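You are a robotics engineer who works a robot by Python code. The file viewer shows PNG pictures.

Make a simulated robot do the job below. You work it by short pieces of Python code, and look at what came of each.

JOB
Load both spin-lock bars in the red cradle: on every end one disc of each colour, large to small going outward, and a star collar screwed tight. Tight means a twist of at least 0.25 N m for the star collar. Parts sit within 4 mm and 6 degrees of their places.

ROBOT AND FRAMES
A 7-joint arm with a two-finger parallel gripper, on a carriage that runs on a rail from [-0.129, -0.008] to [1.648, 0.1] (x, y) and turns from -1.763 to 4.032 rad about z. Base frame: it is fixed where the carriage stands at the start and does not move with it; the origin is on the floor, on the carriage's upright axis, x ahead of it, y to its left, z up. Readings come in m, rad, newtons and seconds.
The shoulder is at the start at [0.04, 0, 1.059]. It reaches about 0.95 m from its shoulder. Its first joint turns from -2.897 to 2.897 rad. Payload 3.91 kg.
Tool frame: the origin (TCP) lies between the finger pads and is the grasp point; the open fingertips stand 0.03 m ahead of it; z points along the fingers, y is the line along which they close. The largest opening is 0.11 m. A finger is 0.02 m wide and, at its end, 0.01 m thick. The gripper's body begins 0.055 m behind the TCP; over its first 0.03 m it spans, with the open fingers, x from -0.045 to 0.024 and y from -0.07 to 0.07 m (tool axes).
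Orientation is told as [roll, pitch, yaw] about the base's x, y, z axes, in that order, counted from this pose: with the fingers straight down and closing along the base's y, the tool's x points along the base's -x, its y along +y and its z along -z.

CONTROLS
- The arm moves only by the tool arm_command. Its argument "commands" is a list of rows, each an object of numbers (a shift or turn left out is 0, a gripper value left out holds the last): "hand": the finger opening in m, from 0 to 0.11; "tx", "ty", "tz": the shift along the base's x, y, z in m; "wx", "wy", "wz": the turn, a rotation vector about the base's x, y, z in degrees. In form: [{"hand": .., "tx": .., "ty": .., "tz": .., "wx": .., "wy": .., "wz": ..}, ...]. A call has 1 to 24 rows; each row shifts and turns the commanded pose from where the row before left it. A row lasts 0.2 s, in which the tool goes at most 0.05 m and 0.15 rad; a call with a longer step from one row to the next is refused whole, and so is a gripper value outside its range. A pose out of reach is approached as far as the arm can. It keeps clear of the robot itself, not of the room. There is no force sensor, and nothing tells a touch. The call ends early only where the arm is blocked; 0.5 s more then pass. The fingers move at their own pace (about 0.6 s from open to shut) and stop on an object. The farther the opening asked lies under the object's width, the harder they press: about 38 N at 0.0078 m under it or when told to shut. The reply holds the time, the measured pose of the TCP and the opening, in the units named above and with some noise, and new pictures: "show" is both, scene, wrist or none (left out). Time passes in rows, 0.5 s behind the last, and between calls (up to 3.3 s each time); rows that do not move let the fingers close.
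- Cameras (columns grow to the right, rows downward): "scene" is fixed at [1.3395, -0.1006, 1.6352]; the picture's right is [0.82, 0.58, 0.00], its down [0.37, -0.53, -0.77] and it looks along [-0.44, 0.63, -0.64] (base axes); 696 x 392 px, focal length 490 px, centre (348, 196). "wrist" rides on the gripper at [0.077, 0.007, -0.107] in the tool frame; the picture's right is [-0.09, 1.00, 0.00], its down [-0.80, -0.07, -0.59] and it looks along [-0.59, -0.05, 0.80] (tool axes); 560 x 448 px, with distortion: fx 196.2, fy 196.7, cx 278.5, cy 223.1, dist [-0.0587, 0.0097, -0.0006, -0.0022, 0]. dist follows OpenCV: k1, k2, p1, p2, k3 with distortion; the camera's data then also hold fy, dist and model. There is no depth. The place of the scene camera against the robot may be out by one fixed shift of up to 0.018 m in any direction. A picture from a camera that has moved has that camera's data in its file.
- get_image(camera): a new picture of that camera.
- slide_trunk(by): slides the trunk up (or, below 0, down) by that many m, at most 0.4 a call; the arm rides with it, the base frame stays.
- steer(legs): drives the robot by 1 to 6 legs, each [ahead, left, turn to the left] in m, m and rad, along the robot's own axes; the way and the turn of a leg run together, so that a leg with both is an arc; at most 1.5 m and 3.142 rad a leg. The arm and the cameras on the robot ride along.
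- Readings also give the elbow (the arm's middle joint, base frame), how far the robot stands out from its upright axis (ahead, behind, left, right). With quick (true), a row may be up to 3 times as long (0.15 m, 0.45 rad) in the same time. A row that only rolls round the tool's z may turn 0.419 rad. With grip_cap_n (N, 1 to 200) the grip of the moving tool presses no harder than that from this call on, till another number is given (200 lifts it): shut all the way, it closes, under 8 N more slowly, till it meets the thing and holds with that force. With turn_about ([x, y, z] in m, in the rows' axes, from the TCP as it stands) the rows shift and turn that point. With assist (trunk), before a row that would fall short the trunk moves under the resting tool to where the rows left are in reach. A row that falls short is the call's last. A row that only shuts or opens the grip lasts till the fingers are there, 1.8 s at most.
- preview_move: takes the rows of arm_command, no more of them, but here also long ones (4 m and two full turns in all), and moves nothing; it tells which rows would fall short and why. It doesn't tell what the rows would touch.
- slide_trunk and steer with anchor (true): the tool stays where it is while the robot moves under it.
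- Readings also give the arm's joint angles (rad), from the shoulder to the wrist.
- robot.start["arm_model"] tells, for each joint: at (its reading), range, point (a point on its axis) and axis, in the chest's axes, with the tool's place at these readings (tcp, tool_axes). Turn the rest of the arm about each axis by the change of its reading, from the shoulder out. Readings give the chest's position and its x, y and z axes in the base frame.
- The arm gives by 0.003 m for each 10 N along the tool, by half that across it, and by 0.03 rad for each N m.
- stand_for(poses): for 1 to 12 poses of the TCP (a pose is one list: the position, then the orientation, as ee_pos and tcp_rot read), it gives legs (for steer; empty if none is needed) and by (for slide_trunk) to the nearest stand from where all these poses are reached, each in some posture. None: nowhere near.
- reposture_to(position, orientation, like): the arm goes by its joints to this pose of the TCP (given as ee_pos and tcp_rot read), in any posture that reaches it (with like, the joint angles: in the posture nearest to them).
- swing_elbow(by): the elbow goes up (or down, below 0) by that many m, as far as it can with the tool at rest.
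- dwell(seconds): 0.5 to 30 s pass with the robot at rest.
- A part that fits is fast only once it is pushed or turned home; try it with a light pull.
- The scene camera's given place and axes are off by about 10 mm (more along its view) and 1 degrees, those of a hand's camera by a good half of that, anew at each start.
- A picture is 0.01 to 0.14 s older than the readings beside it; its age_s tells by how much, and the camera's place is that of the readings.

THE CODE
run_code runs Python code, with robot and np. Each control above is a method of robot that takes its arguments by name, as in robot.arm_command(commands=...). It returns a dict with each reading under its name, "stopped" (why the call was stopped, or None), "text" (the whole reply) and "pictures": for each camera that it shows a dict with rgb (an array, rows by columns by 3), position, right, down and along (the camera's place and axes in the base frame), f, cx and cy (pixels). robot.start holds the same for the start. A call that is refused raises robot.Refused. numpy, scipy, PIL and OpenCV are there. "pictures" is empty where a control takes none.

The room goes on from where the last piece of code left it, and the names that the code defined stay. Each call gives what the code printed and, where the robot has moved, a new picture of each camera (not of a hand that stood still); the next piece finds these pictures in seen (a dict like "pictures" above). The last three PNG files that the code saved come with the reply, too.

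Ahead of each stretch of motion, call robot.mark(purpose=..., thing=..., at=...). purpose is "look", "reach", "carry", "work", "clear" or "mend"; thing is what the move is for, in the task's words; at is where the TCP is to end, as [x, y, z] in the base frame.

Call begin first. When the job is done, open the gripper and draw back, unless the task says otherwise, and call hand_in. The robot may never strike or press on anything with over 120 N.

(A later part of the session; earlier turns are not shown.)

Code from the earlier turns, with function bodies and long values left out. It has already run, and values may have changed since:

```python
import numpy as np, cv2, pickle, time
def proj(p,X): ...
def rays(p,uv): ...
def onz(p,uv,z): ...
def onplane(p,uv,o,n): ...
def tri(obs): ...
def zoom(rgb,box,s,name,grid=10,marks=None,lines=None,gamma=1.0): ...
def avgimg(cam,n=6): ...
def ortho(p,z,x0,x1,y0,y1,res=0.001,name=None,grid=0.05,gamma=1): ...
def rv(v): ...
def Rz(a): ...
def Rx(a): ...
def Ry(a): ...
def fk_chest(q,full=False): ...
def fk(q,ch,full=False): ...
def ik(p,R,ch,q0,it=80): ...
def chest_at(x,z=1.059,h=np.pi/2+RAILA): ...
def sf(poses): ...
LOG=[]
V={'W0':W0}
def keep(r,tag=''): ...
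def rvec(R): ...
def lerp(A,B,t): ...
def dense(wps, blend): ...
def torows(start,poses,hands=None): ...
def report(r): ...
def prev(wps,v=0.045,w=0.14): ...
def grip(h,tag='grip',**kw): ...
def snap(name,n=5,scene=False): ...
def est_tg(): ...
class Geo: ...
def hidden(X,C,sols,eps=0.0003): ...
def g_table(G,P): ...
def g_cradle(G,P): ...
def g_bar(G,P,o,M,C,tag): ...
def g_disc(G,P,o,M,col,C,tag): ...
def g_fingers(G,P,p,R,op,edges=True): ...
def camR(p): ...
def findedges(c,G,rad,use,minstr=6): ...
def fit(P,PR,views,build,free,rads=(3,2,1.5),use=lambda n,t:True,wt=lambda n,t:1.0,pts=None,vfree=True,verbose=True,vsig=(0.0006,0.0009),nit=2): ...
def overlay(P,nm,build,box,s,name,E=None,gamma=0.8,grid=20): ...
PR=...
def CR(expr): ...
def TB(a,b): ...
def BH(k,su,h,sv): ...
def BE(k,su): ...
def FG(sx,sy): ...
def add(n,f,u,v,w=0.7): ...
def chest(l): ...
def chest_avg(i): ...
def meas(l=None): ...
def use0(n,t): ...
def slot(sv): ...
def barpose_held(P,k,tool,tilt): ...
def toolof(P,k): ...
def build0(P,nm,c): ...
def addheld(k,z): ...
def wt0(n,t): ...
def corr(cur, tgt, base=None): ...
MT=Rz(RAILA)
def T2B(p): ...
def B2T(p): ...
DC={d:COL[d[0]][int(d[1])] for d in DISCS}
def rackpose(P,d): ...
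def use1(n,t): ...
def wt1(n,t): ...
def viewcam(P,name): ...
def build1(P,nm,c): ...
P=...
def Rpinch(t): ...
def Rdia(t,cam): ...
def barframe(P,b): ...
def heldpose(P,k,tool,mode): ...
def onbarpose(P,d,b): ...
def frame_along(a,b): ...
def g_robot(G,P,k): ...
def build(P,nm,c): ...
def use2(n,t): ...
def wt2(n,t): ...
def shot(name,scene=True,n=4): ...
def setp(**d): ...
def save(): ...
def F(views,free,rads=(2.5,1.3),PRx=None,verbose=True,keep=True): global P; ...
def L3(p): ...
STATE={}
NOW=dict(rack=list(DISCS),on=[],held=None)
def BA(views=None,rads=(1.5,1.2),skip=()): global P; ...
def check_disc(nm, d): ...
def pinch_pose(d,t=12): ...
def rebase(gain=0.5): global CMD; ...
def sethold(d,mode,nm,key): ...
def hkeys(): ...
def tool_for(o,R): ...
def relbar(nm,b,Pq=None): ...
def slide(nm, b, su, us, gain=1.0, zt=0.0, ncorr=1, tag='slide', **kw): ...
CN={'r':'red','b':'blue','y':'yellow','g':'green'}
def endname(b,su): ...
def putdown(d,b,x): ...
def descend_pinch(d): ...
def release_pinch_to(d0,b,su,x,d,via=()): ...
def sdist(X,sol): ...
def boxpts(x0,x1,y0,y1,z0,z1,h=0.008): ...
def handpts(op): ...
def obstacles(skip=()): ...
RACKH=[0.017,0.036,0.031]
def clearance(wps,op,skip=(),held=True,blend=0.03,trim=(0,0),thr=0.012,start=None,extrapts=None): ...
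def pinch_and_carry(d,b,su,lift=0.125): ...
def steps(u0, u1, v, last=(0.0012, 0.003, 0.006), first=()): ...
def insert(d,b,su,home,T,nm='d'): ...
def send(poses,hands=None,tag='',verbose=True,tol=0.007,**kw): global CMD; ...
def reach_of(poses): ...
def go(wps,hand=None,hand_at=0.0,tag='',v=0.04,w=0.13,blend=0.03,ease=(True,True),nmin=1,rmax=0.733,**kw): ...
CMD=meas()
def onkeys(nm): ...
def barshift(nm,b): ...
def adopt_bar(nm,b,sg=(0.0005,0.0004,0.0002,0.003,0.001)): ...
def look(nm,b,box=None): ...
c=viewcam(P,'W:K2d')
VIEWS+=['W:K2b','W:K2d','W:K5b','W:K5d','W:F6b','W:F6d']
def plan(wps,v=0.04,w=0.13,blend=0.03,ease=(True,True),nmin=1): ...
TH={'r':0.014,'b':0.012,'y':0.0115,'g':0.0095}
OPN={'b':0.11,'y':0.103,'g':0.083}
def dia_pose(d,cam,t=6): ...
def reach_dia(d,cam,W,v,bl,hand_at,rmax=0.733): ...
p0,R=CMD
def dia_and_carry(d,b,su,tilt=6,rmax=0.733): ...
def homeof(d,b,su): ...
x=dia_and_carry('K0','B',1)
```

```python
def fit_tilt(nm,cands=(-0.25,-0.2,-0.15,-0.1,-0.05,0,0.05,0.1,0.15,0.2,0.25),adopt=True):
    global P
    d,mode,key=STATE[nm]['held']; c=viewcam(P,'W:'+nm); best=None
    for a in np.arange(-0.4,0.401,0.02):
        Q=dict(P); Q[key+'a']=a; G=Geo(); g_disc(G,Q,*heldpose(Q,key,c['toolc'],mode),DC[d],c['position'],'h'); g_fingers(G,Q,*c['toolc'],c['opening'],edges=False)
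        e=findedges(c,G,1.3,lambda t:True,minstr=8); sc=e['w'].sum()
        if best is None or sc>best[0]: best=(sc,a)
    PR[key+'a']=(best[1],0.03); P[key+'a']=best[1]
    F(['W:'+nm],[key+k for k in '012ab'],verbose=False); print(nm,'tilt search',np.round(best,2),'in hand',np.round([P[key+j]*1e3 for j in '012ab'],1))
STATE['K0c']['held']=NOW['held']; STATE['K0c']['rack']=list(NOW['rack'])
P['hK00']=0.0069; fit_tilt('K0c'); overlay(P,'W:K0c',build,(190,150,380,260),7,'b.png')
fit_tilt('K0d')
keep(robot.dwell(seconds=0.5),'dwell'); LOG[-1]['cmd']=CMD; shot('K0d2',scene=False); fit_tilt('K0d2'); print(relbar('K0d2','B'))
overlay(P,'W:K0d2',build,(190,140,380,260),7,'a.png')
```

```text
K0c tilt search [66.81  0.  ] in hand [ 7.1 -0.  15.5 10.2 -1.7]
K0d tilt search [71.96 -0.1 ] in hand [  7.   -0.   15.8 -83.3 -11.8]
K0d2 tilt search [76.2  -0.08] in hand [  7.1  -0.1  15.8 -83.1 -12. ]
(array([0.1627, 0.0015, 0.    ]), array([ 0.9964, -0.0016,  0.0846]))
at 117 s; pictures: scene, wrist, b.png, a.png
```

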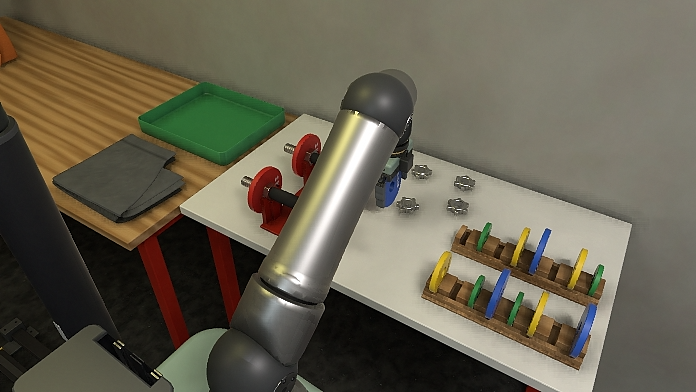

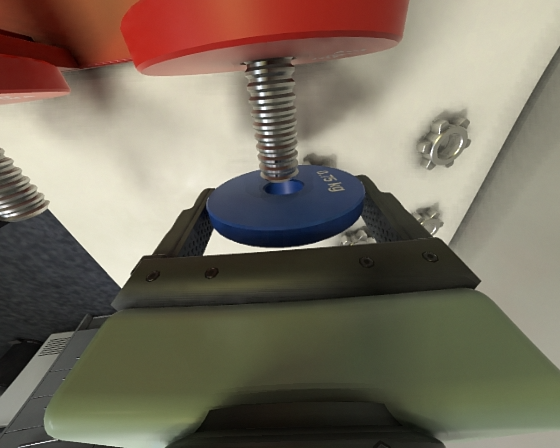

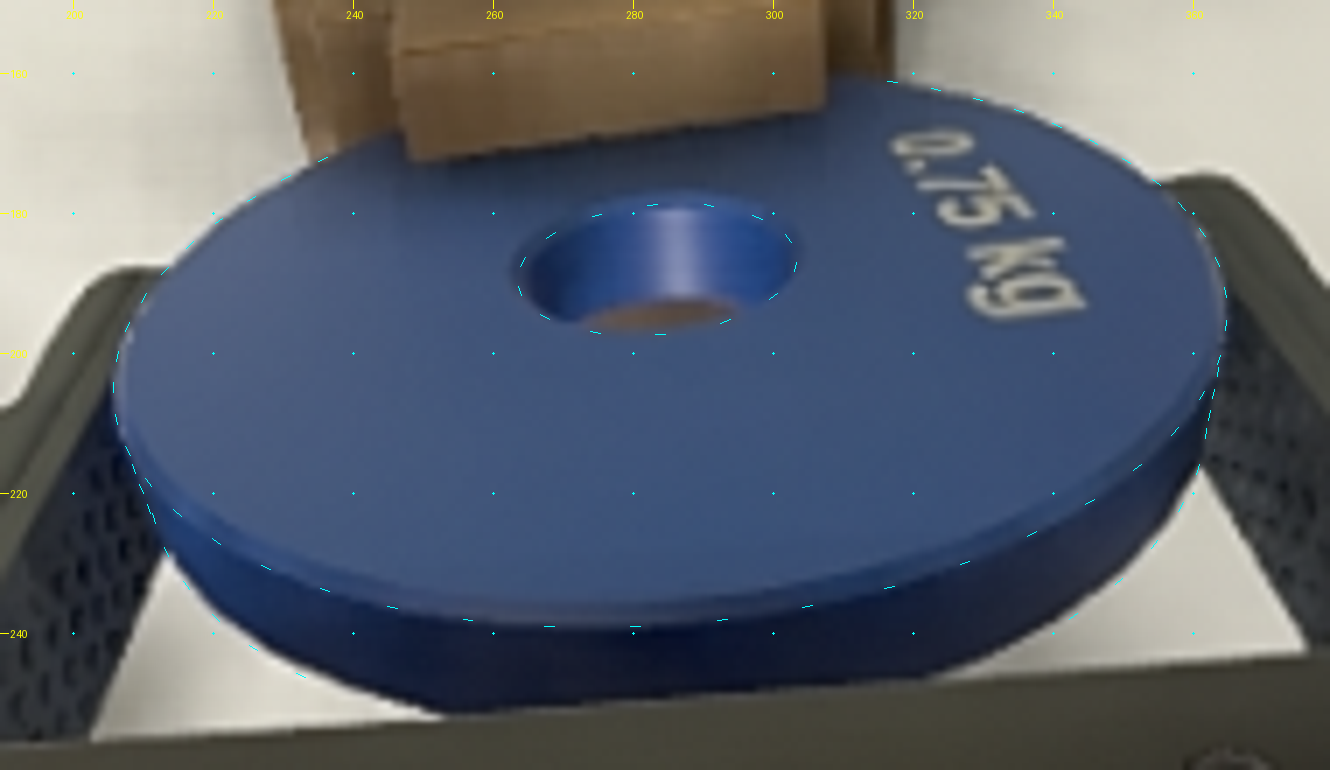

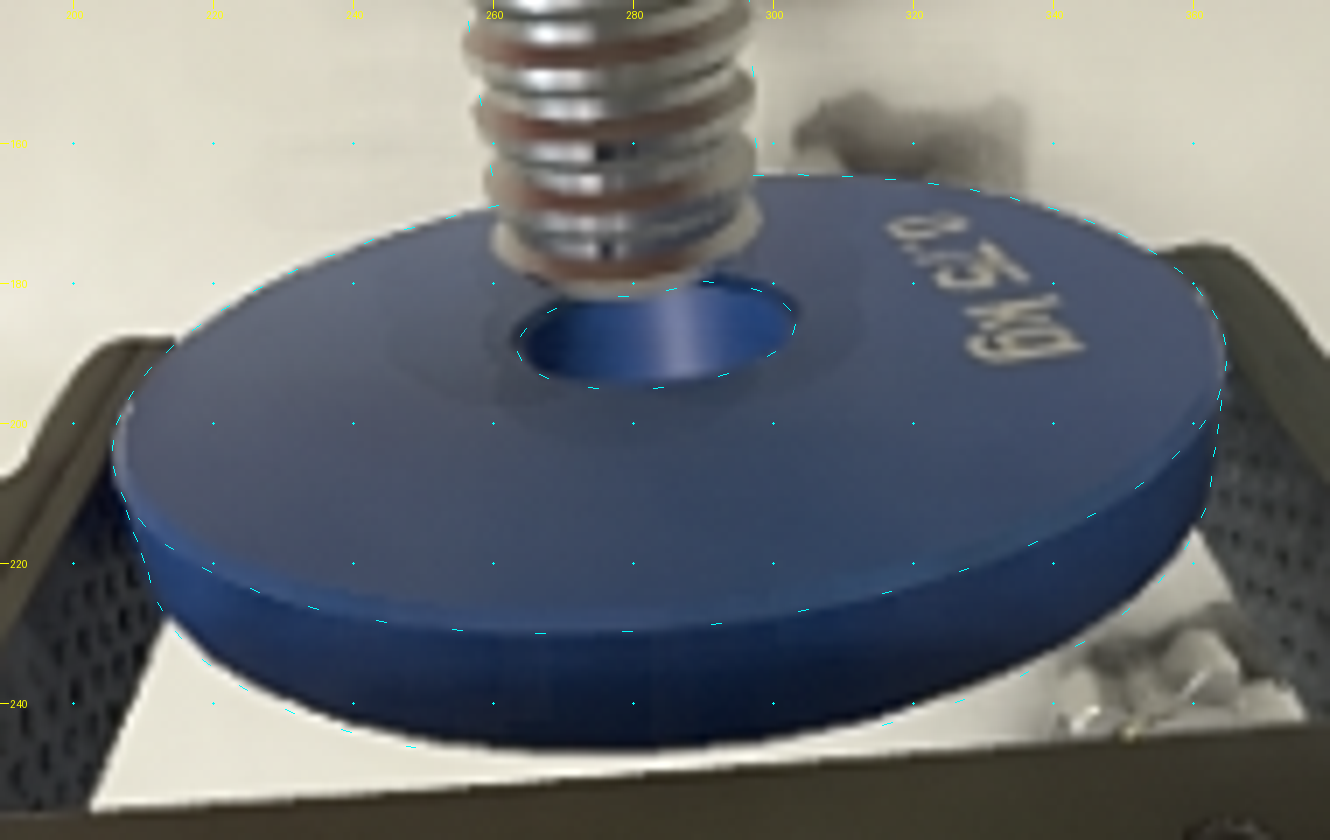

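```python
def slide(nm,b,su,us,gain=1.0,zt=0.0,ncorr=1,tag='slide',rot=0.0,**kw):
    x,ax=relbar(nm,b); ob,Mb=barframe(P,b); p0,R=CMD; poses=[]
    d,mode,key=STATE[nm]['held']; c0=p0+R@np.array([P[key+j] for j in '012']); w=Mb@np.cross(ax,[1,0,0])*rot
    for i,u in enumerate(us):
        f=min(1,(i+1)/ncorr); dR=rv(w*f)
        poses.append((c0+Mb@np.array([su*u-x[0],-gain*f*x[1],-gain*f*(x[2]-zt)])+dR@(p0-c0),dR@R))
    return send(poses,None,tag,**kw)
def look(nm,b,box=None):
    shot(nm,scene=False); k=NOW['held'][2]
    if NOW['held'][1]=='dia':
        a0=P[k+'a']; F(['W:'+nm],onkeys(nm),verbose=False,rads=(2.5,)); 
        import io,contextlib
        with contextlib.redirect_stdout(io.StringIO()): fit_tilt(nm)
    F(['W:'+nm],hkeys()+onkeys(nm),verbose=False); x,ax=relbar(nm,b)
    print(nm,'rel bar mm',np.round(x*1e3,1),'axis mrad',np.round(ax[1:]*1e3,0),'in hand',np.round([P[k+j]*1e3 for j in '012ab'],1),'vc',np.round([P['v_%s_%d'%(nm,i)]*1e3 for i in range(6)],1))
    return x
PR['hK00']=(0.007,0.0015)
slide('K0d2','B',1,[0.1615,0.160,0.1585,0.157],gain=0.85,ncorr=3,rot=0.9); x=look('K0e','B')
overlay(P,'W:K0e',build,(140,0,440,270),4.5,'a.png')
```

```text
t 117.7 stop None p [0.9059 0.7043 0.9191] err mm [1.2 0.1 0.7] rot err mrad [ 3.3 -0.4 -5.5] open 0.1032 q [0.093, 0.789, 0.456, 1.492, -0.361, 0.822, 1.977] chest z 1.058
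K0e rel bar mm [157.5  -1.2  -0.1] axis mrad [-1.  7.] in hand [  7.1  -0.1  15.8 -82.8 -11.9] vc [ 0.1 -0.2 -0.4 -0.3 -0.1  0. ]
at 118 s; pictures: scene, wrist, a.png
```

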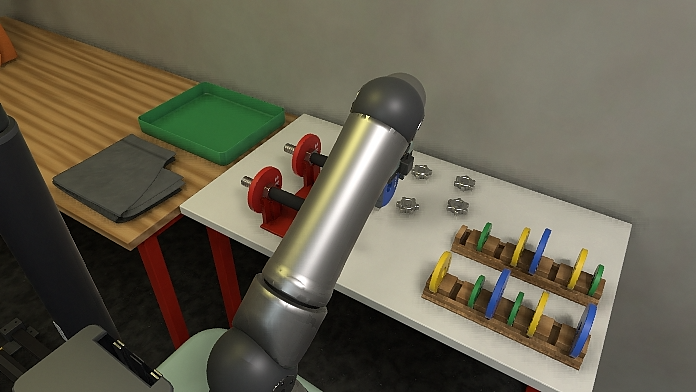

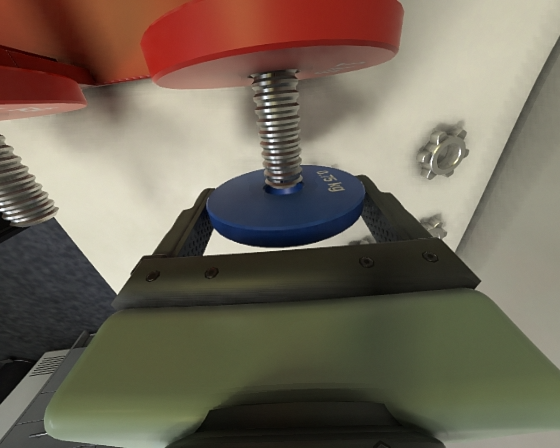

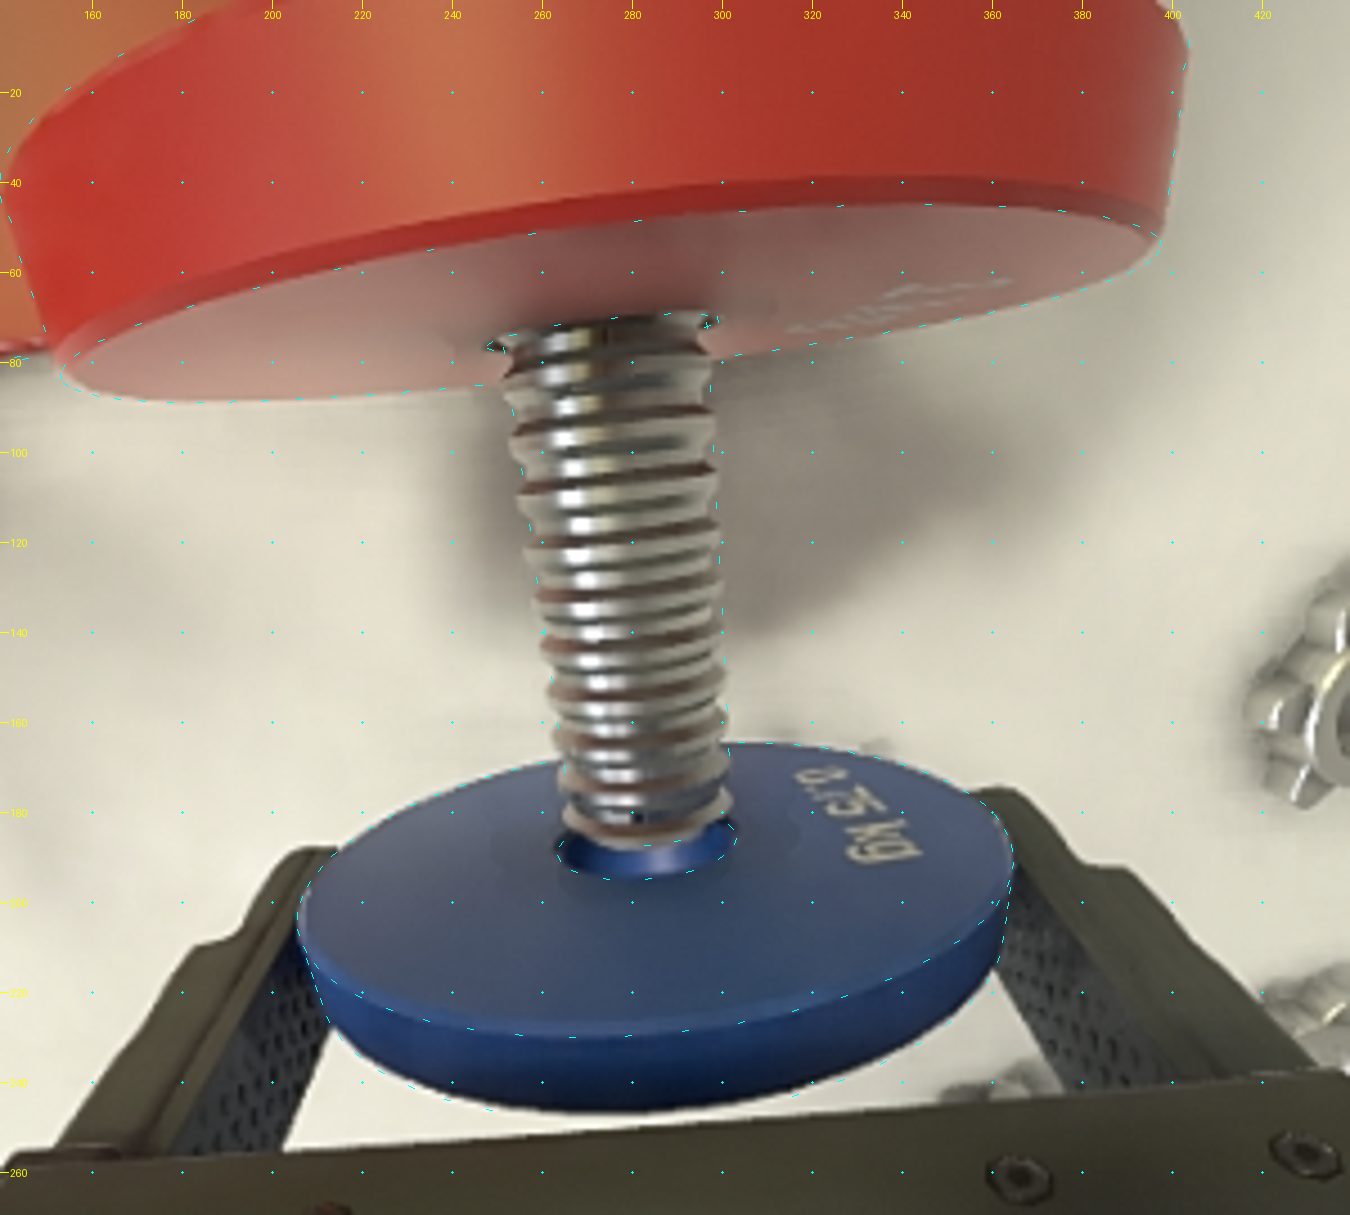

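```python
def insert(d,b,su,home,T,nm='d'):
    TIP=0.148+T/2; x,ax=relbar(d+nm,b); nm=d+nm; k=0
    while (np.hypot(x[1],x[2])>1.3e-3 or np.hypot(ax[1],ax[2])>0.03) and su*x[0]>TIP+0.004:
        k+=1; slide(nm,b,su,steps(su*x[0],TIP+0.003,0.0025,last=(0.0012,)),gain=0.7,ncorr=2,rot=0.9 if np.hypot(ax[1],ax[2])>0.02 else 0); nm=d+'e%d'%k; x=look(nm,b); ax=relbar(nm,b)[1]
    assert np.hypot(x[1],x[2])<1.9e-3 and np.hypot(ax[1],ax[2])<0.04
    tgt=TIP-0.0055; u0=P['s'+b+'u']
    slide(nm,b,su,steps(su*x[0],tgt,0.0035,last=(0.002,)),gain=0.65,ncorr=1); nm=d+'f'; x=look(nm,b); ax=relbar(nm,b)[1]
    if su*x[0]>tgt+0.0028 or np.hypot(ax[1],ax[2])>0.06 or abs(P[NOW['held'][2]+'0']-PR[NOW['held'][2]+'0'][0])>0.0015: print('NOT SURE IT ENTERED'); return None
    slide(nm,b,su,steps(su*x[0],home,0.012,first=(0.006,)),gain=0.5,ncorr=2); nm=d+'h'; x=look(nm,b); barshift(nm,b); save()
    return x
x=insert('K0','B',1,homeof('K0','B',1)-0.0004,TH['b'],nm='e')
overlay(P,'W:K0h',build,(100,60,460,270),4,'a.png')
```

```text
t 118.5 stop None p [0.897  0.7038 0.9189] err mm [ 1.2 -0.6  0.5] rot err mrad [ 2.7 -1.  -4.8] open 0.1032 q [0.073, 0.792, 0.452, 1.484, -0.361, 0.826, 1.99] chest z 1.058
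K0f rel bar mm [149.   -0.3   0.1] axis mrad [-1.  7.] in hand [  7.1  -0.1  15.8 -82.9 -11.6] vc [ 0.5  0.7 -0.  -0.3 -0.2  0.2]
t 120.6 stop None p [0.8429 0.7014 0.9186] err mm [2.5 0.4 0.3] rot err mrad [ 1.7  0.1 -5.4] open 0.1032 q [-0.038, 0.817, 0.429, 1.426, -0.356, 0.848, 2.068] chest z 1.058
K0h rel bar mm [94.6  0.4  0.2] axis mrad [-33. 180.] in hand [   7.     0.    15.5 -260.     0. ] vc [ 0.2  0.2 -0.1 -0.   0.1 -0. ]
K0h bar [-0.03  0.03  0.32 -1.07  1.54] rel [94.8  0.7  0.1] {'K2': array([82.4,  0. , -0.9,  6.1,  2.7]), 'K5': array([-81.,   0.,  -1.,   0.,   0.])}
at 121 s; pictures: scene, wrist, a.png
```

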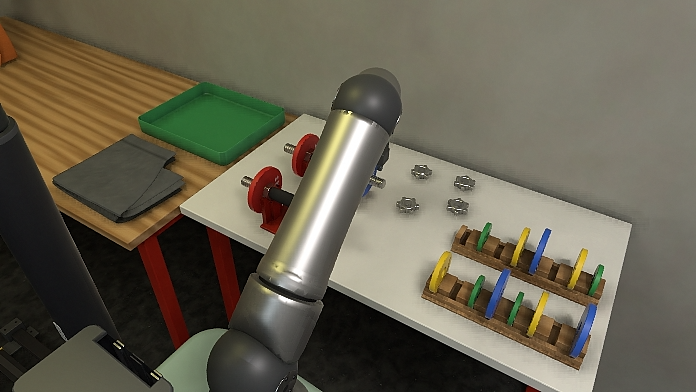

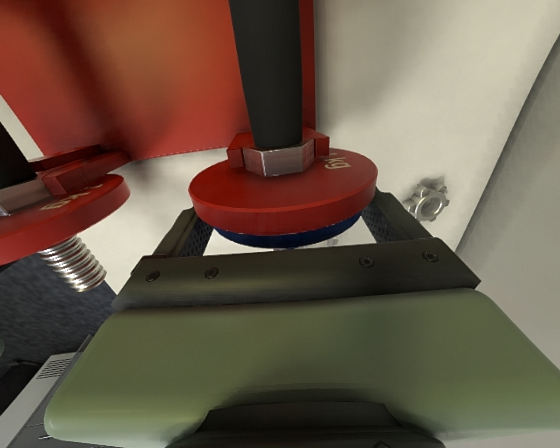

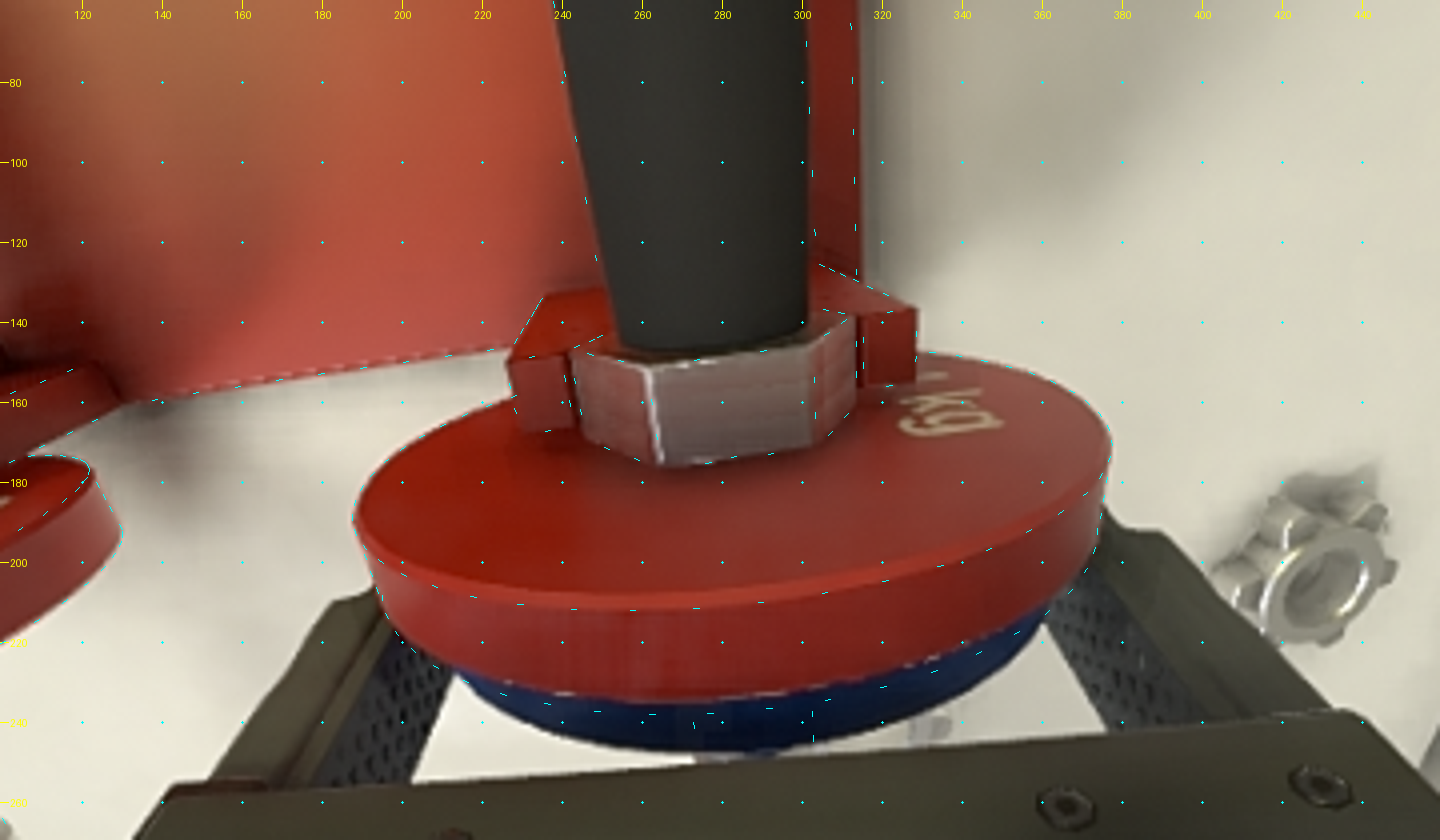

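```python
P['hK0a']=-0.083; PR['hK0a']=(-0.083,0.03); P['hK0b']=-0.012; P['hK00']=0.0071; P['hK02']=0.0158
def g_disc(G,P,o,M,col,C,tag):
    R=P['R'+col]; t=P['T'+col]/2; ch=P['ch']; G.cyl(o,M,R,-t+ch,t-ch,40); G.cyl(o,M,R-ch,-t,t,40)
    for su in (-1,1):
        G.circ(o+M[:,0]*su*(t-ch),M[:,1],M[:,2],R,48,tag+'r')
        G.circ(o+M[:,0]*su*t,M[:,1],M[:,2],R-ch,48,tag+'r')
    G.sil(o-M[:,0]*(t-ch),o+M[:,0]*(t-ch),R,C,3,tag+'s',0.3)
setp(ch=(0.0012,0.0005),Rr=(0.058,0.001),Rb=(0.052,0.001),Ry=(0.045,0.001),Rg=(0.035,0.001),Tr=(0.014,0.001),Tb=(0.012,0.001),Ty=(0.0115,0.001),Tg=(0.0095,0.001))
for k in ('K2w','F1w'): P[k]=0.0812
VW=['W:F1a','W:F1b','W:F1d','W:K2b','W:K2d','W:K5b','W:K5d','W:F6b','W:F6d','W:K0a','W:K0b','W:K0d','W:K0e','W:K0h','W:D2']
fr=['ch','Rr','Rb','Ry','Rg','Tr','Tb','Ty','Tg','zr','zb','zy','zg','vF','vK']+[k for k in PR if k[0]=='h' and k[1] in 'FK']+onkeys('K0h')
F(VW,fr,rads=(1.5,1.0))
overlay(P,'W:K0h',build,(170,130,400,260),6,'a.png'); overlay(P,'W:K0e',build,(130,0,420,260),4.5,'b.png'); overlay(P,'W:K5b',build,(60,70,430,260),4,'c.png'); print(relbar('K0h','B'),relbar('K0e','B'))
```

```text
W:F1a 1165 med 0.26 [ 0.2  0.2 -0.1  0.1 -0.2 -0.1]
W:F1b 833 med 0.24 [ 0.   0.   0.5  0.3 -0.4  0.8]
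W:F1d 911 med 0.22 [ 0.2  0.3  0.7 -0.5  0.1  0.4]
W:K2b 692 med 0.20 [ 0.3 -0.4 -0.5 -0.2  0.4 -0.2]
W:K2d 339 med 0.20 [-0.1  0.2 -0.2 -0.   0.3 -0.9]
W:K5b 616 med 0.24 [ 0.2 -0.5  0.2 -0.3 -0.2 -0.8]
W:K5d 309 med 0.18 [-0.3 -0.5 -0.7  0.   0.4  0. ]
W:F6b 677 med 0.25 [-0.1  0.7  0.1  0.6 -0.5  0.3]
W:F6d 456 med 0.19 [-0.4 -0.6 -0.5 -0.3  0.4  0. ]
W:K0a 313 med 0.19 [ 0.7 -0.2  0.1  0.5 -0.1 -0.1]
W:K0b 214 med 0.29 [ 0.7  0.1 -0.1  0.4  0.2 -0.4]
W:K0d 237 med 0.26 [ 0.3  0.2  0.1  0.1  0.1 -0.1]
W:K0e 253 med 0.24 [ 0.  -0.2 -0.6  0.  -0.3  0.5]
W:K0h 289 med 0.23 [ 0.2  0.2  0.   0.1  0.1 -0.4]
W:D2 1322 med 0.23 [ 0.1  0.7  0.5 -1.2  0.   0.7]
ch 1.00±0.01; Rr 57.77±0.02; Rb 51.69±0.02; Ry 44.99±0.02; Rg 34.67±0.03; Tr 13.40±0.03; Tb 12.50±0.04; Ty 11.49±0.04; Tg 10.01±0.04; zr 71.12±0.11; zb 64.03±0.11; zy 55.65±0.11; zg 44.17±0.11; vF -74.73±0.08; vK 84.95±0.09; hF10 9.80±0.09; hF11 -0.04±0.12; hF12 54.56±0.19; hF1a 0.33±2.33; hF1b -1.12±1.79; hK20 8.69±0.09; hK21 -0.01±0.12; hK22 57.34±0.20; hK2a 0.97±2.35; hK2b -0.01±1.76; hK50 7.95±0.09; hK51 0.00±0.12; hK52 57.50±0.19; hK5a 0.08±2.35; hK5b -0.96±1.76; hF60 7.89±0.09; hF61 0.01±0.12; hF62 56.47±0.19; hF6a 0.10±2.37; hF6b -0.61±1.77; hK00 7.02±0.07; hK01 -0.05±0.04; hK02 15.78±0.10; hK0a -90.64±1.49; hK0b -11.83±1.37; F1w 81.04±0.14; F1wv -0.30±0.09; F1wz -0.69±0.13; F1wp -1.66±1.97; F1wa 0.24±2.46; K2w 81.74±0.07; K2wv -0.21±0.07; K2wz -0.85±0.10; K2wp 1.08±0.75; K2wa -3.79±0.64; K5w -80.70±0.97; K5wv 0.07±0.27; K5wz -0.83±0.28; K5wp -2.34±15.29; K5wa -4.66±16.67; F6w -81.47±2.00; F6wv 0.00±0.30; F6wz -1.00±0.40; F6wp 0.00±20.00; F6wa 0.00±20.00
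(array([0.0946, 0.0004, 0.    ]), array([ 0.9999, -0.0026,  0.0137])) (array([ 0.1574, -0.0012, -0.0002]), array([ 0.9999, -0.0019,  0.0147]))
at 121 s; pictures: a.png, b.png, c.png
```

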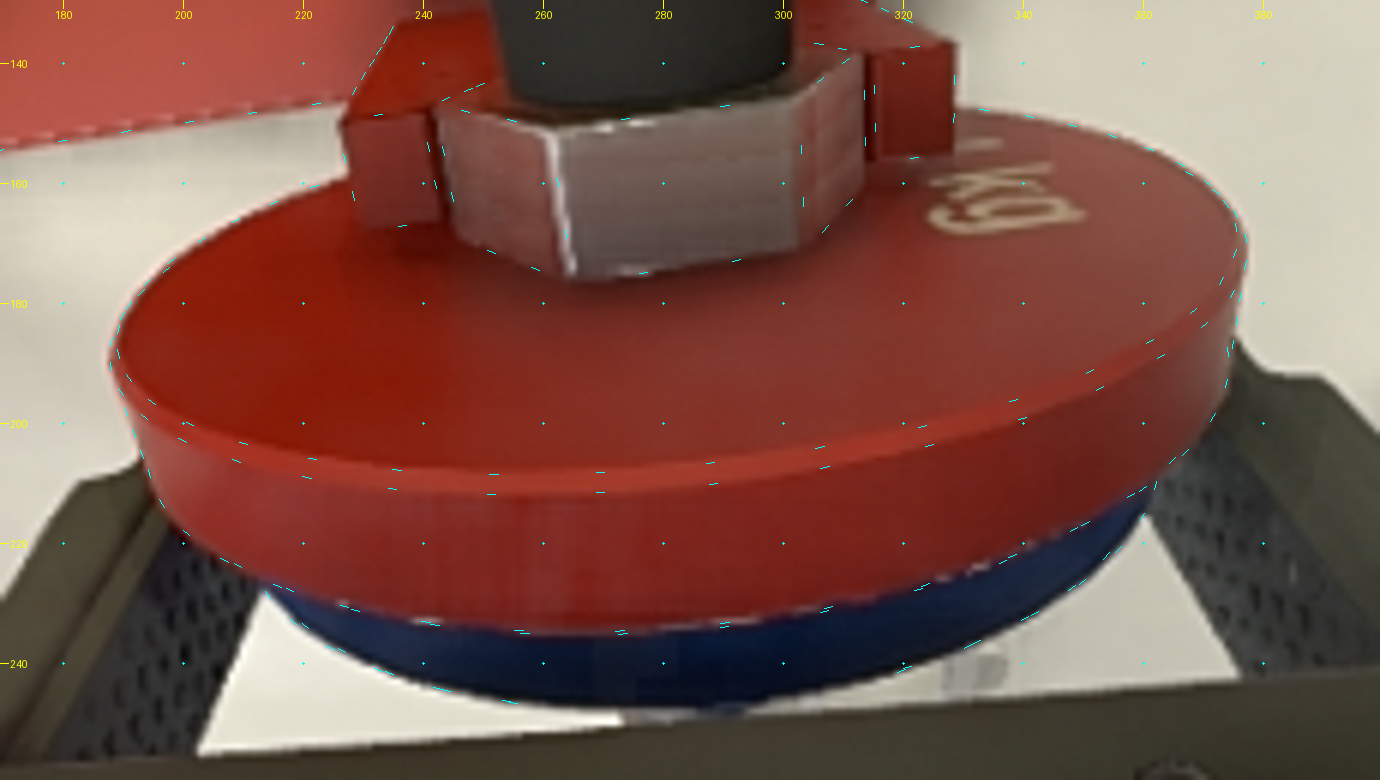

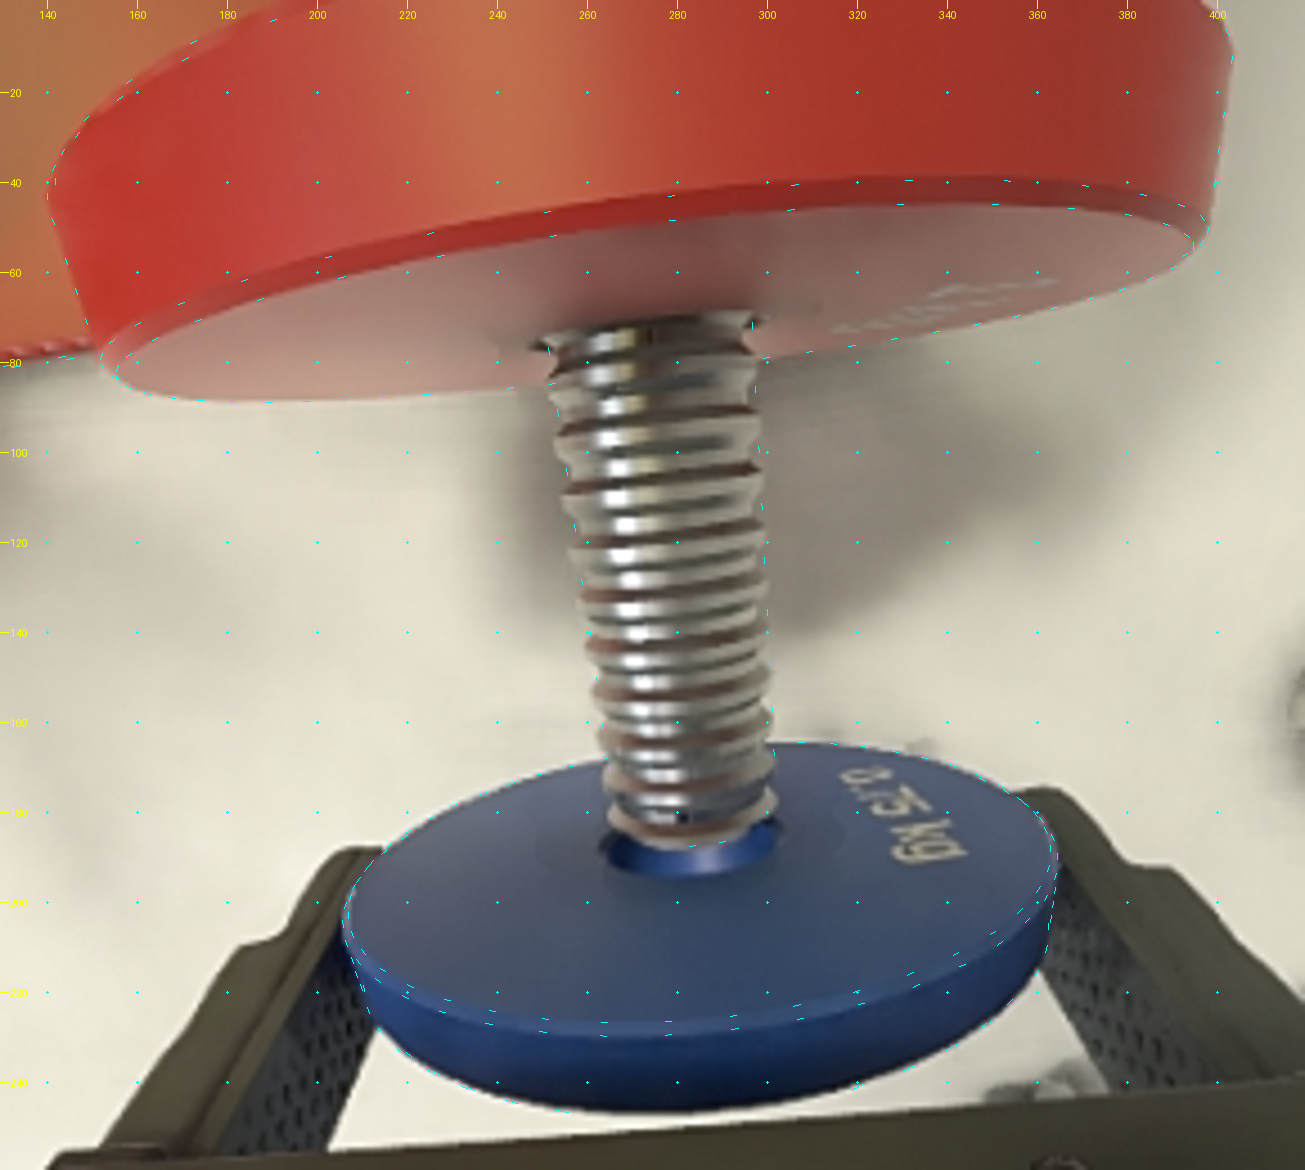

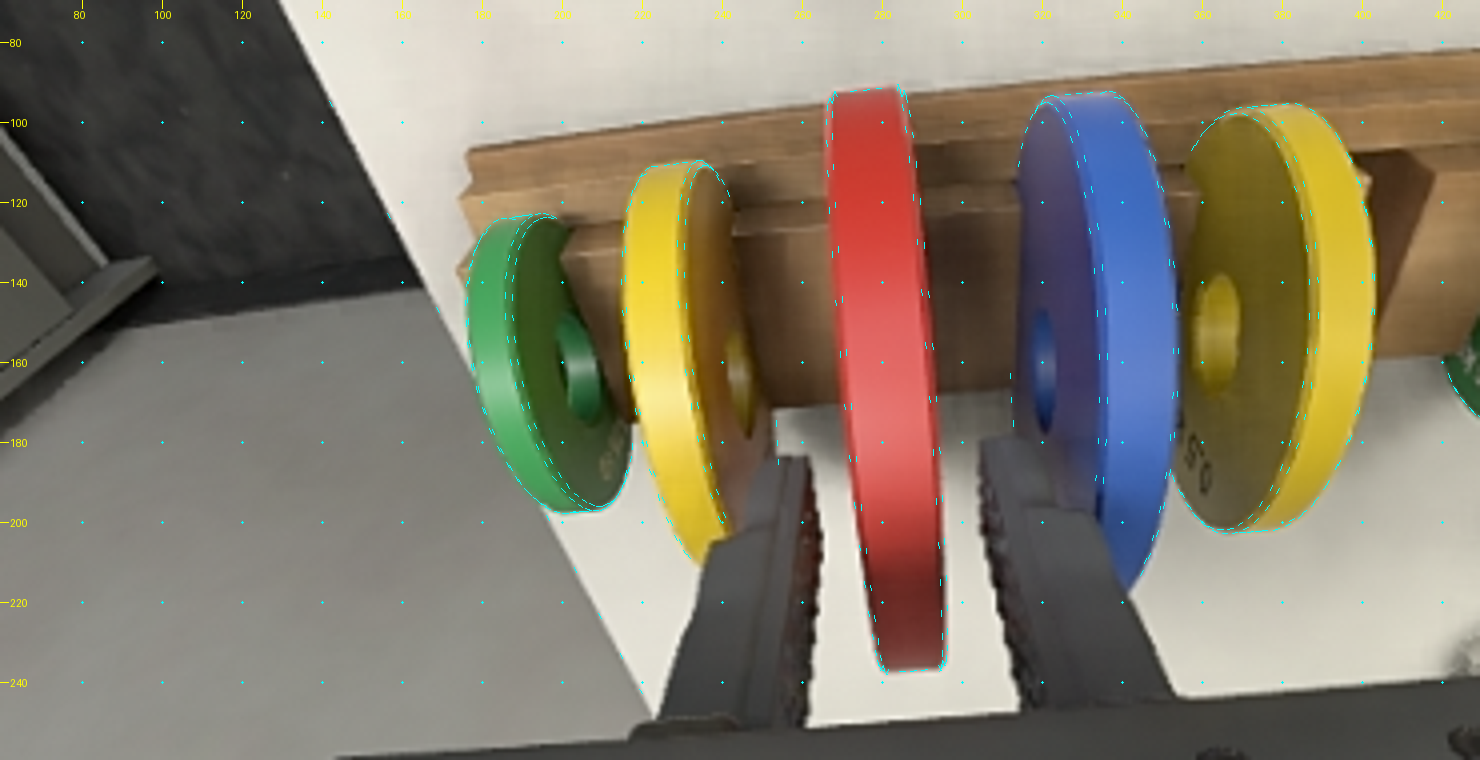

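```python
TH={'r':0.0135,'b':0.0125,'y':0.0115,'g':0.010}
def look(nm,b,tilt=True):
    shot(nm,scene=False); k=NOW['held'][2]
    if NOW['held'][1]=='dia' and tilt:
        import io,contextlib
        with contextlib.redirect_stdout(io.StringIO()): fit_tilt(nm)
    F(['W:'+nm],(hkeys() if tilt else [])+onkeys(nm),verbose=False); x,ax=relbar(nm,b)
    print(nm,'rel bar mm',np.round(x*1e3,1),'axis mrad',np.round(ax[1:]*1e3,0),'in hand',np.round([P[k+j]*1e3 for j in '012ab'],1),'vc',np.round([P['v_%s_%d'%(nm,i)]*1e3 for i in range(6)],1))
    return x
def insert(d,b,su,nm='d'):
    T=TH[DC[d]]; home=homeof(d,b,su)-0.0010; TIP=0.148+T/2; x,ax=relbar(d+nm,b); nm=d+nm; k=0; key=NOW['held'][2]; x0=P[key+'0']
    while (np.hypot(x[1],x[2])>1.3e-3 or np.hypot(ax[1],ax[2])>0.03) and su*x[0]>TIP+0.004:
        k+=1; slide(nm,b,su,steps(su*x[0],TIP+0.003,0.0025,last=(0.0012,)),gain=0.65,ncorr=2,rot=0.9 if np.hypot(ax[1],ax[2])>0.02 else 0); nm=d+'e%d'%k; x=look(nm,b); ax=relbar(nm,b)[1]
    assert np.hypot(x[1],x[2])<1.9e-3 and np.hypot(ax[1],ax[2])<0.04
    tgt=TIP-0.0055
    slide(nm,b,su,steps(su*x[0],tgt,0.0035,last=(0.002,)),gain=0.65,ncorr=1); nm=d+'f'; x=look(nm,b); ax=relbar(nm,b)[1]
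    if su*x[0]>tgt+0.0028 or np.hypot(ax[1],ax[2])>0.06 or abs(P[key+'0']-x0)>0.0012: print('NOT SURE IT ENTERED'); return None
    slide(nm,b,su,steps(su*x[0],home,0.012,first=(0.006,)),gain=0.5,ncorr=2); nm=d+'h'; x=look(nm,b,tilt=False); barshift(nm,b); save()
    return x
def dia_and_carry(d,b,su,tilt=6,rmax=0.733):
    col=DC[d]; Rd=P['R'+col]; T=TH[col]
    tp,tR=toolof(P,d+'b'); x=tR.T@(rackpose(P,d)[0]-tp); e=x-[0.0115-T/2,0,0.015]; e[2]=0; e=np.where(np.abs(e)>0.001,0.8*e,0)
    send([(CMD[0]+CMD[1]@e,CMD[1])],[0.0],'grip')
    if LOG[-1]['opening']>2*Rd+0.0012: grip(0.0)
    assert abs(LOG[-1]['opening']-2*Rd)<0.003
    shot(d+'c',scene=False); F(['W:'+d+'c'],[],verbose=False); sethold(d,'dia',d+'c','h'+d)
    ob,Mb=barframe(P,b); Rt=Rz(P['s'+b+'a'])@Rdia(tilt,-su); pre=tool_for(ob+Mb[:,0]*su*(0.148+T/2+0.008),Rt)
    robot.mark(purpose='carry',thing=CN[col]+' disc onto the '+endname(b,su),at=L3(tool_for(ob+Mb[:,0]*su*homeof(d,b,su),Rt)[0]))
    p0,R=CMD; zc=P['z'+col]; u0=P[d+'u']
    tops=[0.042]+[P['z'+DC[e]]+P['R'+DC[e]] for e in NOW['rack'] if P[e+'u']<u0+0.01 and (e[0]==d[0] or (d[0]=='F')!=(b=='F'))]
    lift=max(tops)+Rd+0.028-zc; top=p0+[0,0,lift]
    if su>0:
        m=B2T(top); m[0]=0.33; m[1]=m[1]+(B2T(pre[0])[1]-m[1])*(u0-0.33)/(u0-0.19); W=[(top,R),(T2B(m),lerp((p0,R),pre,0.5)[1]),(pre[0]+Mb[:,0]*0.028,Rt),pre]; v=[0.024,0.045,0.04,0.011]; bl=[0.014,0.04,0.018]
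    else:
        zt=0.143+Rd+0.032; m0=B2T(top); m0[0]=0.2; m0[2]=zt+0.015; m=B2T(pre[0]); m0[1]=m0[1]+(m[1]-m0[1])*(u0-0.2)/(u0+0.17); m[2]=zt+0.005; m1=B2T(pre[0]); m1[0]-=0.016
        m[0]=-0.135; m2=m1.copy(); m2[2]+=Rd+0.025
        W=[(top,R),(T2B(m0),lerp((p0,R),pre,0.6)[1]),(T2B(m),Rt),(T2B(m2),Rt),(T2B(m1),Rt),pre]; v=[0.026,0.048,0.048,0.035,0.028,0.006]; bl=[0.014,0.1,0.025,0.02,0.009]
    cl=clearance(W,2*Rd,blend=bl,trim=(0.8,0.0),thr=0.016); print('clearance',cl); assert not cl or cl[0][0]>4.5
    go(W,v=v,blend=bl,rmax=rmax); look(d+'d',b); return adopt_bar(d+'d',b)
def release_dia_to(d0,b,su,x,d,cam,rmax=0.733):
    robot.mark(purpose='clear',thing=CN[DC[d0]]+' disc on the '+endname(b,su),at=L3(CMD[0]+[0,0,0.06]))
    grip(OPN[DC[d0]]); putdown(d0,b,x); p0,R=CMD; out=MT[:,0]*su
    if su>0: W=[(p0+out*0.024+[0,0,0.02],R)]; v=[0.025]; bl=[0.012]; ha=1.0
    else: W=[(p0+out*0.006-R[:,2]*0.03,R),(p0+out*0.004-R[:,2]*0.03+[0,0,0.085],R)]; v=[0.02,0.035]; bl=[0.015,0.025]; ha=1.5
    if d: reach_dia(d,cam,W,v,bl,ha,rmax)
    return W,v,bl
x=relbar('K0h','B')[0]
release_dia_to('K0','B',1,x,'F3',-1); x=dia_and_carry('F3','F',1)
overlay(P,'W:F3d',build,(140,0,440,270),4,'a.png')
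```

```text
t 121.3 stop None p [0.8409 0.7015 0.9186] err mm [0.5 0.4 0.3] rot err mrad [ 2.6 -0.2 -0. ] open 0.1099 q [-0.04, 0.82, 0.429, 1.422, -0.356, 0.85, 2.065] chest z 1.058
clearance [(9.1, 'finger', 'F3', 2.99)]
t 124.5 stop None p [1.2448 0.5621 0.9354] err mm [-0.2  0.9 -1.4] rot err mrad [-1.1  0.2  1.9] open 0.1099 q [0.794, 0.52, 0.449, 1.92, -0.276, 0.67, 1.318] chest z 1.0588
check F3a F3 shift [-0.1 -0.2 -1.  -6.5] edges found 0.89 of 113 view corr [ 0.7  0.7 -0.  -0.9  0.8  0. ]
true err [ 0.5  1.6 -1.4]
t 125.7 stop None p [1.2455 0.5673 0.8977] err mm [0.7 1.9 0.8] rot err mrad [-1.   1.   2.8] open 0.1099 q [0.75, 0.593, 0.401, 1.92, -0.311, 0.595, 1.344] chest z 1.0588
check F3b F3 shift [ 0.  -0.1  0.9 -0.9] edges found 0.91 of 95 view corr [ 0.3  0.6 -0.2 -0.3  0.6 -0.3]
disc in tool [ 0.0064 -0.0024  0.0153]
t 126.5 stop None p [1.2447 0.565  0.8979] err mm [0.8 1.6 1.1] rot err mrad [ 0.7 -3.9  2.5] open 0.1031 q [0.747, 0.586, 0.398, 1.93, -0.312, 0.586, 1.347] chest z 1.0588
held [ 0.0059 -0.0001  0.0155]
clearance []
t 130.4 stop None p [0.9214 0.5352 0.9206] err mm [ 2.5 -0.8  1.8] rot err mrad [-0.3 -3.   0.6] open 0.1031 q [0.129, 0.454, 0.494, 2.105, -0.45, 0.574, 2.199] chest z 1.061
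F3d rel bar mm [164.3  -1.    2. ] axis mrad [-1. 18.] in hand [  6.3  -0.   15.1 -14.8  -0.5] vc [-0.1  0.  -0.2 -0.   0.  -0. ]
bar F [0.27 0.55 0.01 1.78 0.21] rel [164.3  -1.1   1.9]
at 130 s; pictures: scene, wrist, a.png
```

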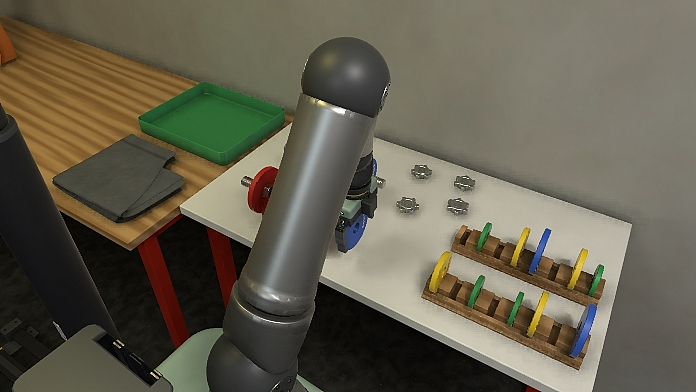

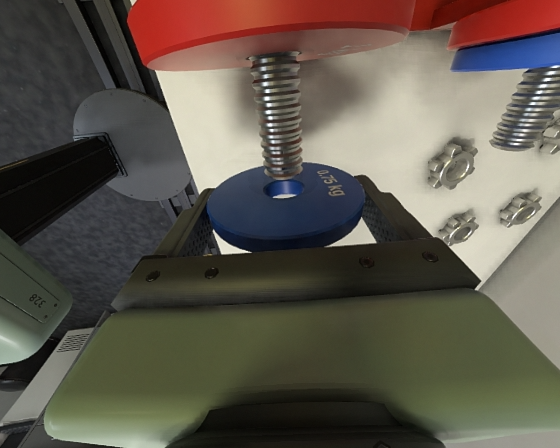

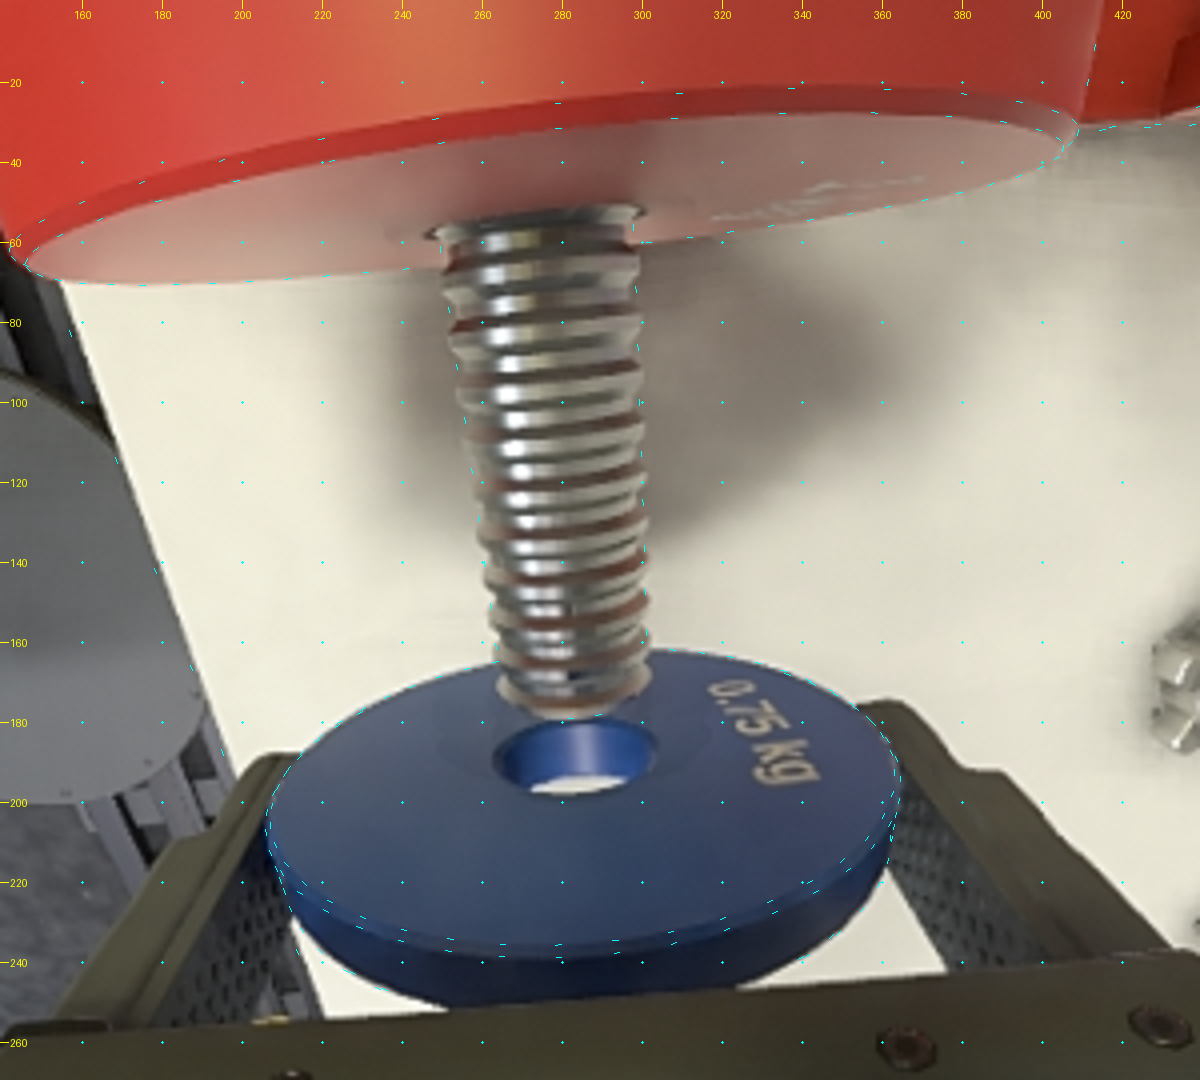

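```python
x=insert('F3','F',1); assert x is not None
release_dia_to('F3','F',1,x,'F0',-1); x=dia_and_carry('F0','F',1)
overlay(P,'W:F0d',build,(140,0,440,270),4,'a.png')
```

```text
t 131.4 stop None p [0.9133 0.5364 0.9196] err mm [1.5 0.1 2.1] rot err mrad [-1.2 -3.6  1.1] open 0.1031 q [0.106, 0.463, 0.489, 2.094, -0.454, 0.578, 2.217] chest z 1.061
F3e1 rel bar mm [156.8   0.4   0.5] axis mrad [-0. 18.] in hand [  6.3  -0.   15.1 -14.5  -1.1] vc [ 0.4 -0.1 -0.6 -0.2  0.  -0.2]
t 132.3 stop None p [0.904  0.5356 0.9182] err mm [0.1 0.1 1. ] rot err mrad [-0.9 -2.4  2.1] open 0.1031 q [0.082, 0.468, 0.485, 2.087, -0.456, 0.579, 2.238] chest z 1.061
F3f rel bar mm [147.5   0.1  -0.4] axis mrad [ 0. 18.] in hand [  6.3  -0.   15.1 -15.1  -0.9] vc [ 0.6 -0.1 -0.2 -0.2 -0.3 -0.5]
t 134.2 stop None p [0.8504 0.5311 0.9188] err mm [ 1.3 -0.8  1.4] rot err mrad [-0.4 -1.7  0.4] open 0.1031 q [-0.059, 0.497, 0.463, 2.032, -0.461, 0.611, 2.351] chest z 1.061
F3h rel bar mm [93.6 -0.3 -0.2] axis mrad [-1. 17.] in hand [  6.3  -0.   15.1 -15.1  -0.9] vc [ 0.3  0.4 -0.5 -0.1  0.1 -0.2]
F3h bar [-0.14  0.31  0.51 -1.7  -0.72] rel [93.9  0.  -0.6] {'F1': array([81.2,  0.1, -1. , -1.8, -0.1]), 'F6': array([-81.5,   0. ,  -1. ,   0. ,   0. ])}
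t 134.8 stop None p [0.8493 0.5316 0.9185] err mm [ 0.1 -0.3  1.1] rot err mrad [-0.4 -0.2  1. ] open 0.11 q [-0.061, 0.497, 0.463, 2.03, -0.461, 0.611, 2.351] chest z 1.061
clearance []
t 137.2 stop None p [1.1264 0.5554 0.9282] err mm [ 0.7  1.7 -0.2] rot err mrad [ 1.7 -0.3  3.6] open 0.1029 q [0.581, 0.449, 0.463, 2.072, -0.316, 0.581, 1.602] chest z 1.0597
check F0a F0 shift [ 0.5  0.1 -5.5 -6.9] edges found 0.88 of 112 view corr [ 0.6  0.  -0.7 -1.   0.2 -0.4]
true err [ 1.3  1.7 -0.9]
t 138.4 stop None p [1.1258 0.5582 0.8887] err mm [0.4 0.3 0.1] rot err mrad [ 0.  -0.5 -5.6] open 0.1029 q [0.539, 0.534, 0.419, 2.079, -0.394, 0.496, 1.679] chest z 1.06
check F0b F0 shift [-0.1 -0.8 -6.8 -3.3] edges found 0.97 of 109 view corr [ 0.8 -0.3 -0.3 -1.2  0.3 -0.6]
disc in tool [0.007  0.0001 0.0148]
t 139.2 stop None p [1.1249 0.5581 0.8895] err mm [0.5 0.3 0.9] rot err mrad [ 1.8 -3.  -4.2] open 0.0892 q [0.534, 0.529, 0.417, 2.08, -0.396, 0.496, 1.684] chest z 1.06
held [0.0062 0.0001 0.016 ]
clearance []
t 142.1 stop None p [0.9197 0.5353 0.921 ] err mm [ 1.  -0.8  1.7] rot err mrad [ 0.7 -1.3 -7.9] open 0.0892 q [0.077, 0.443, 0.435, 2.103, -0.401, 0.565, 2.168] chest z 1.06
F0d rel bar mm [163.5  -0.6   0.7] axis mrad [-4.  4.] in hand [ 5.9 -0.  16.4 -1.9 -5.3] vc [ 0.3  0.2 -0.5  0.  -0.1 -0.1]
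bar F [0.27 0.57 0.1  1.78 0.01] rel [163.5  -0.6   0.7]
at 142 s; pictures: scene, wrist, a.png
```

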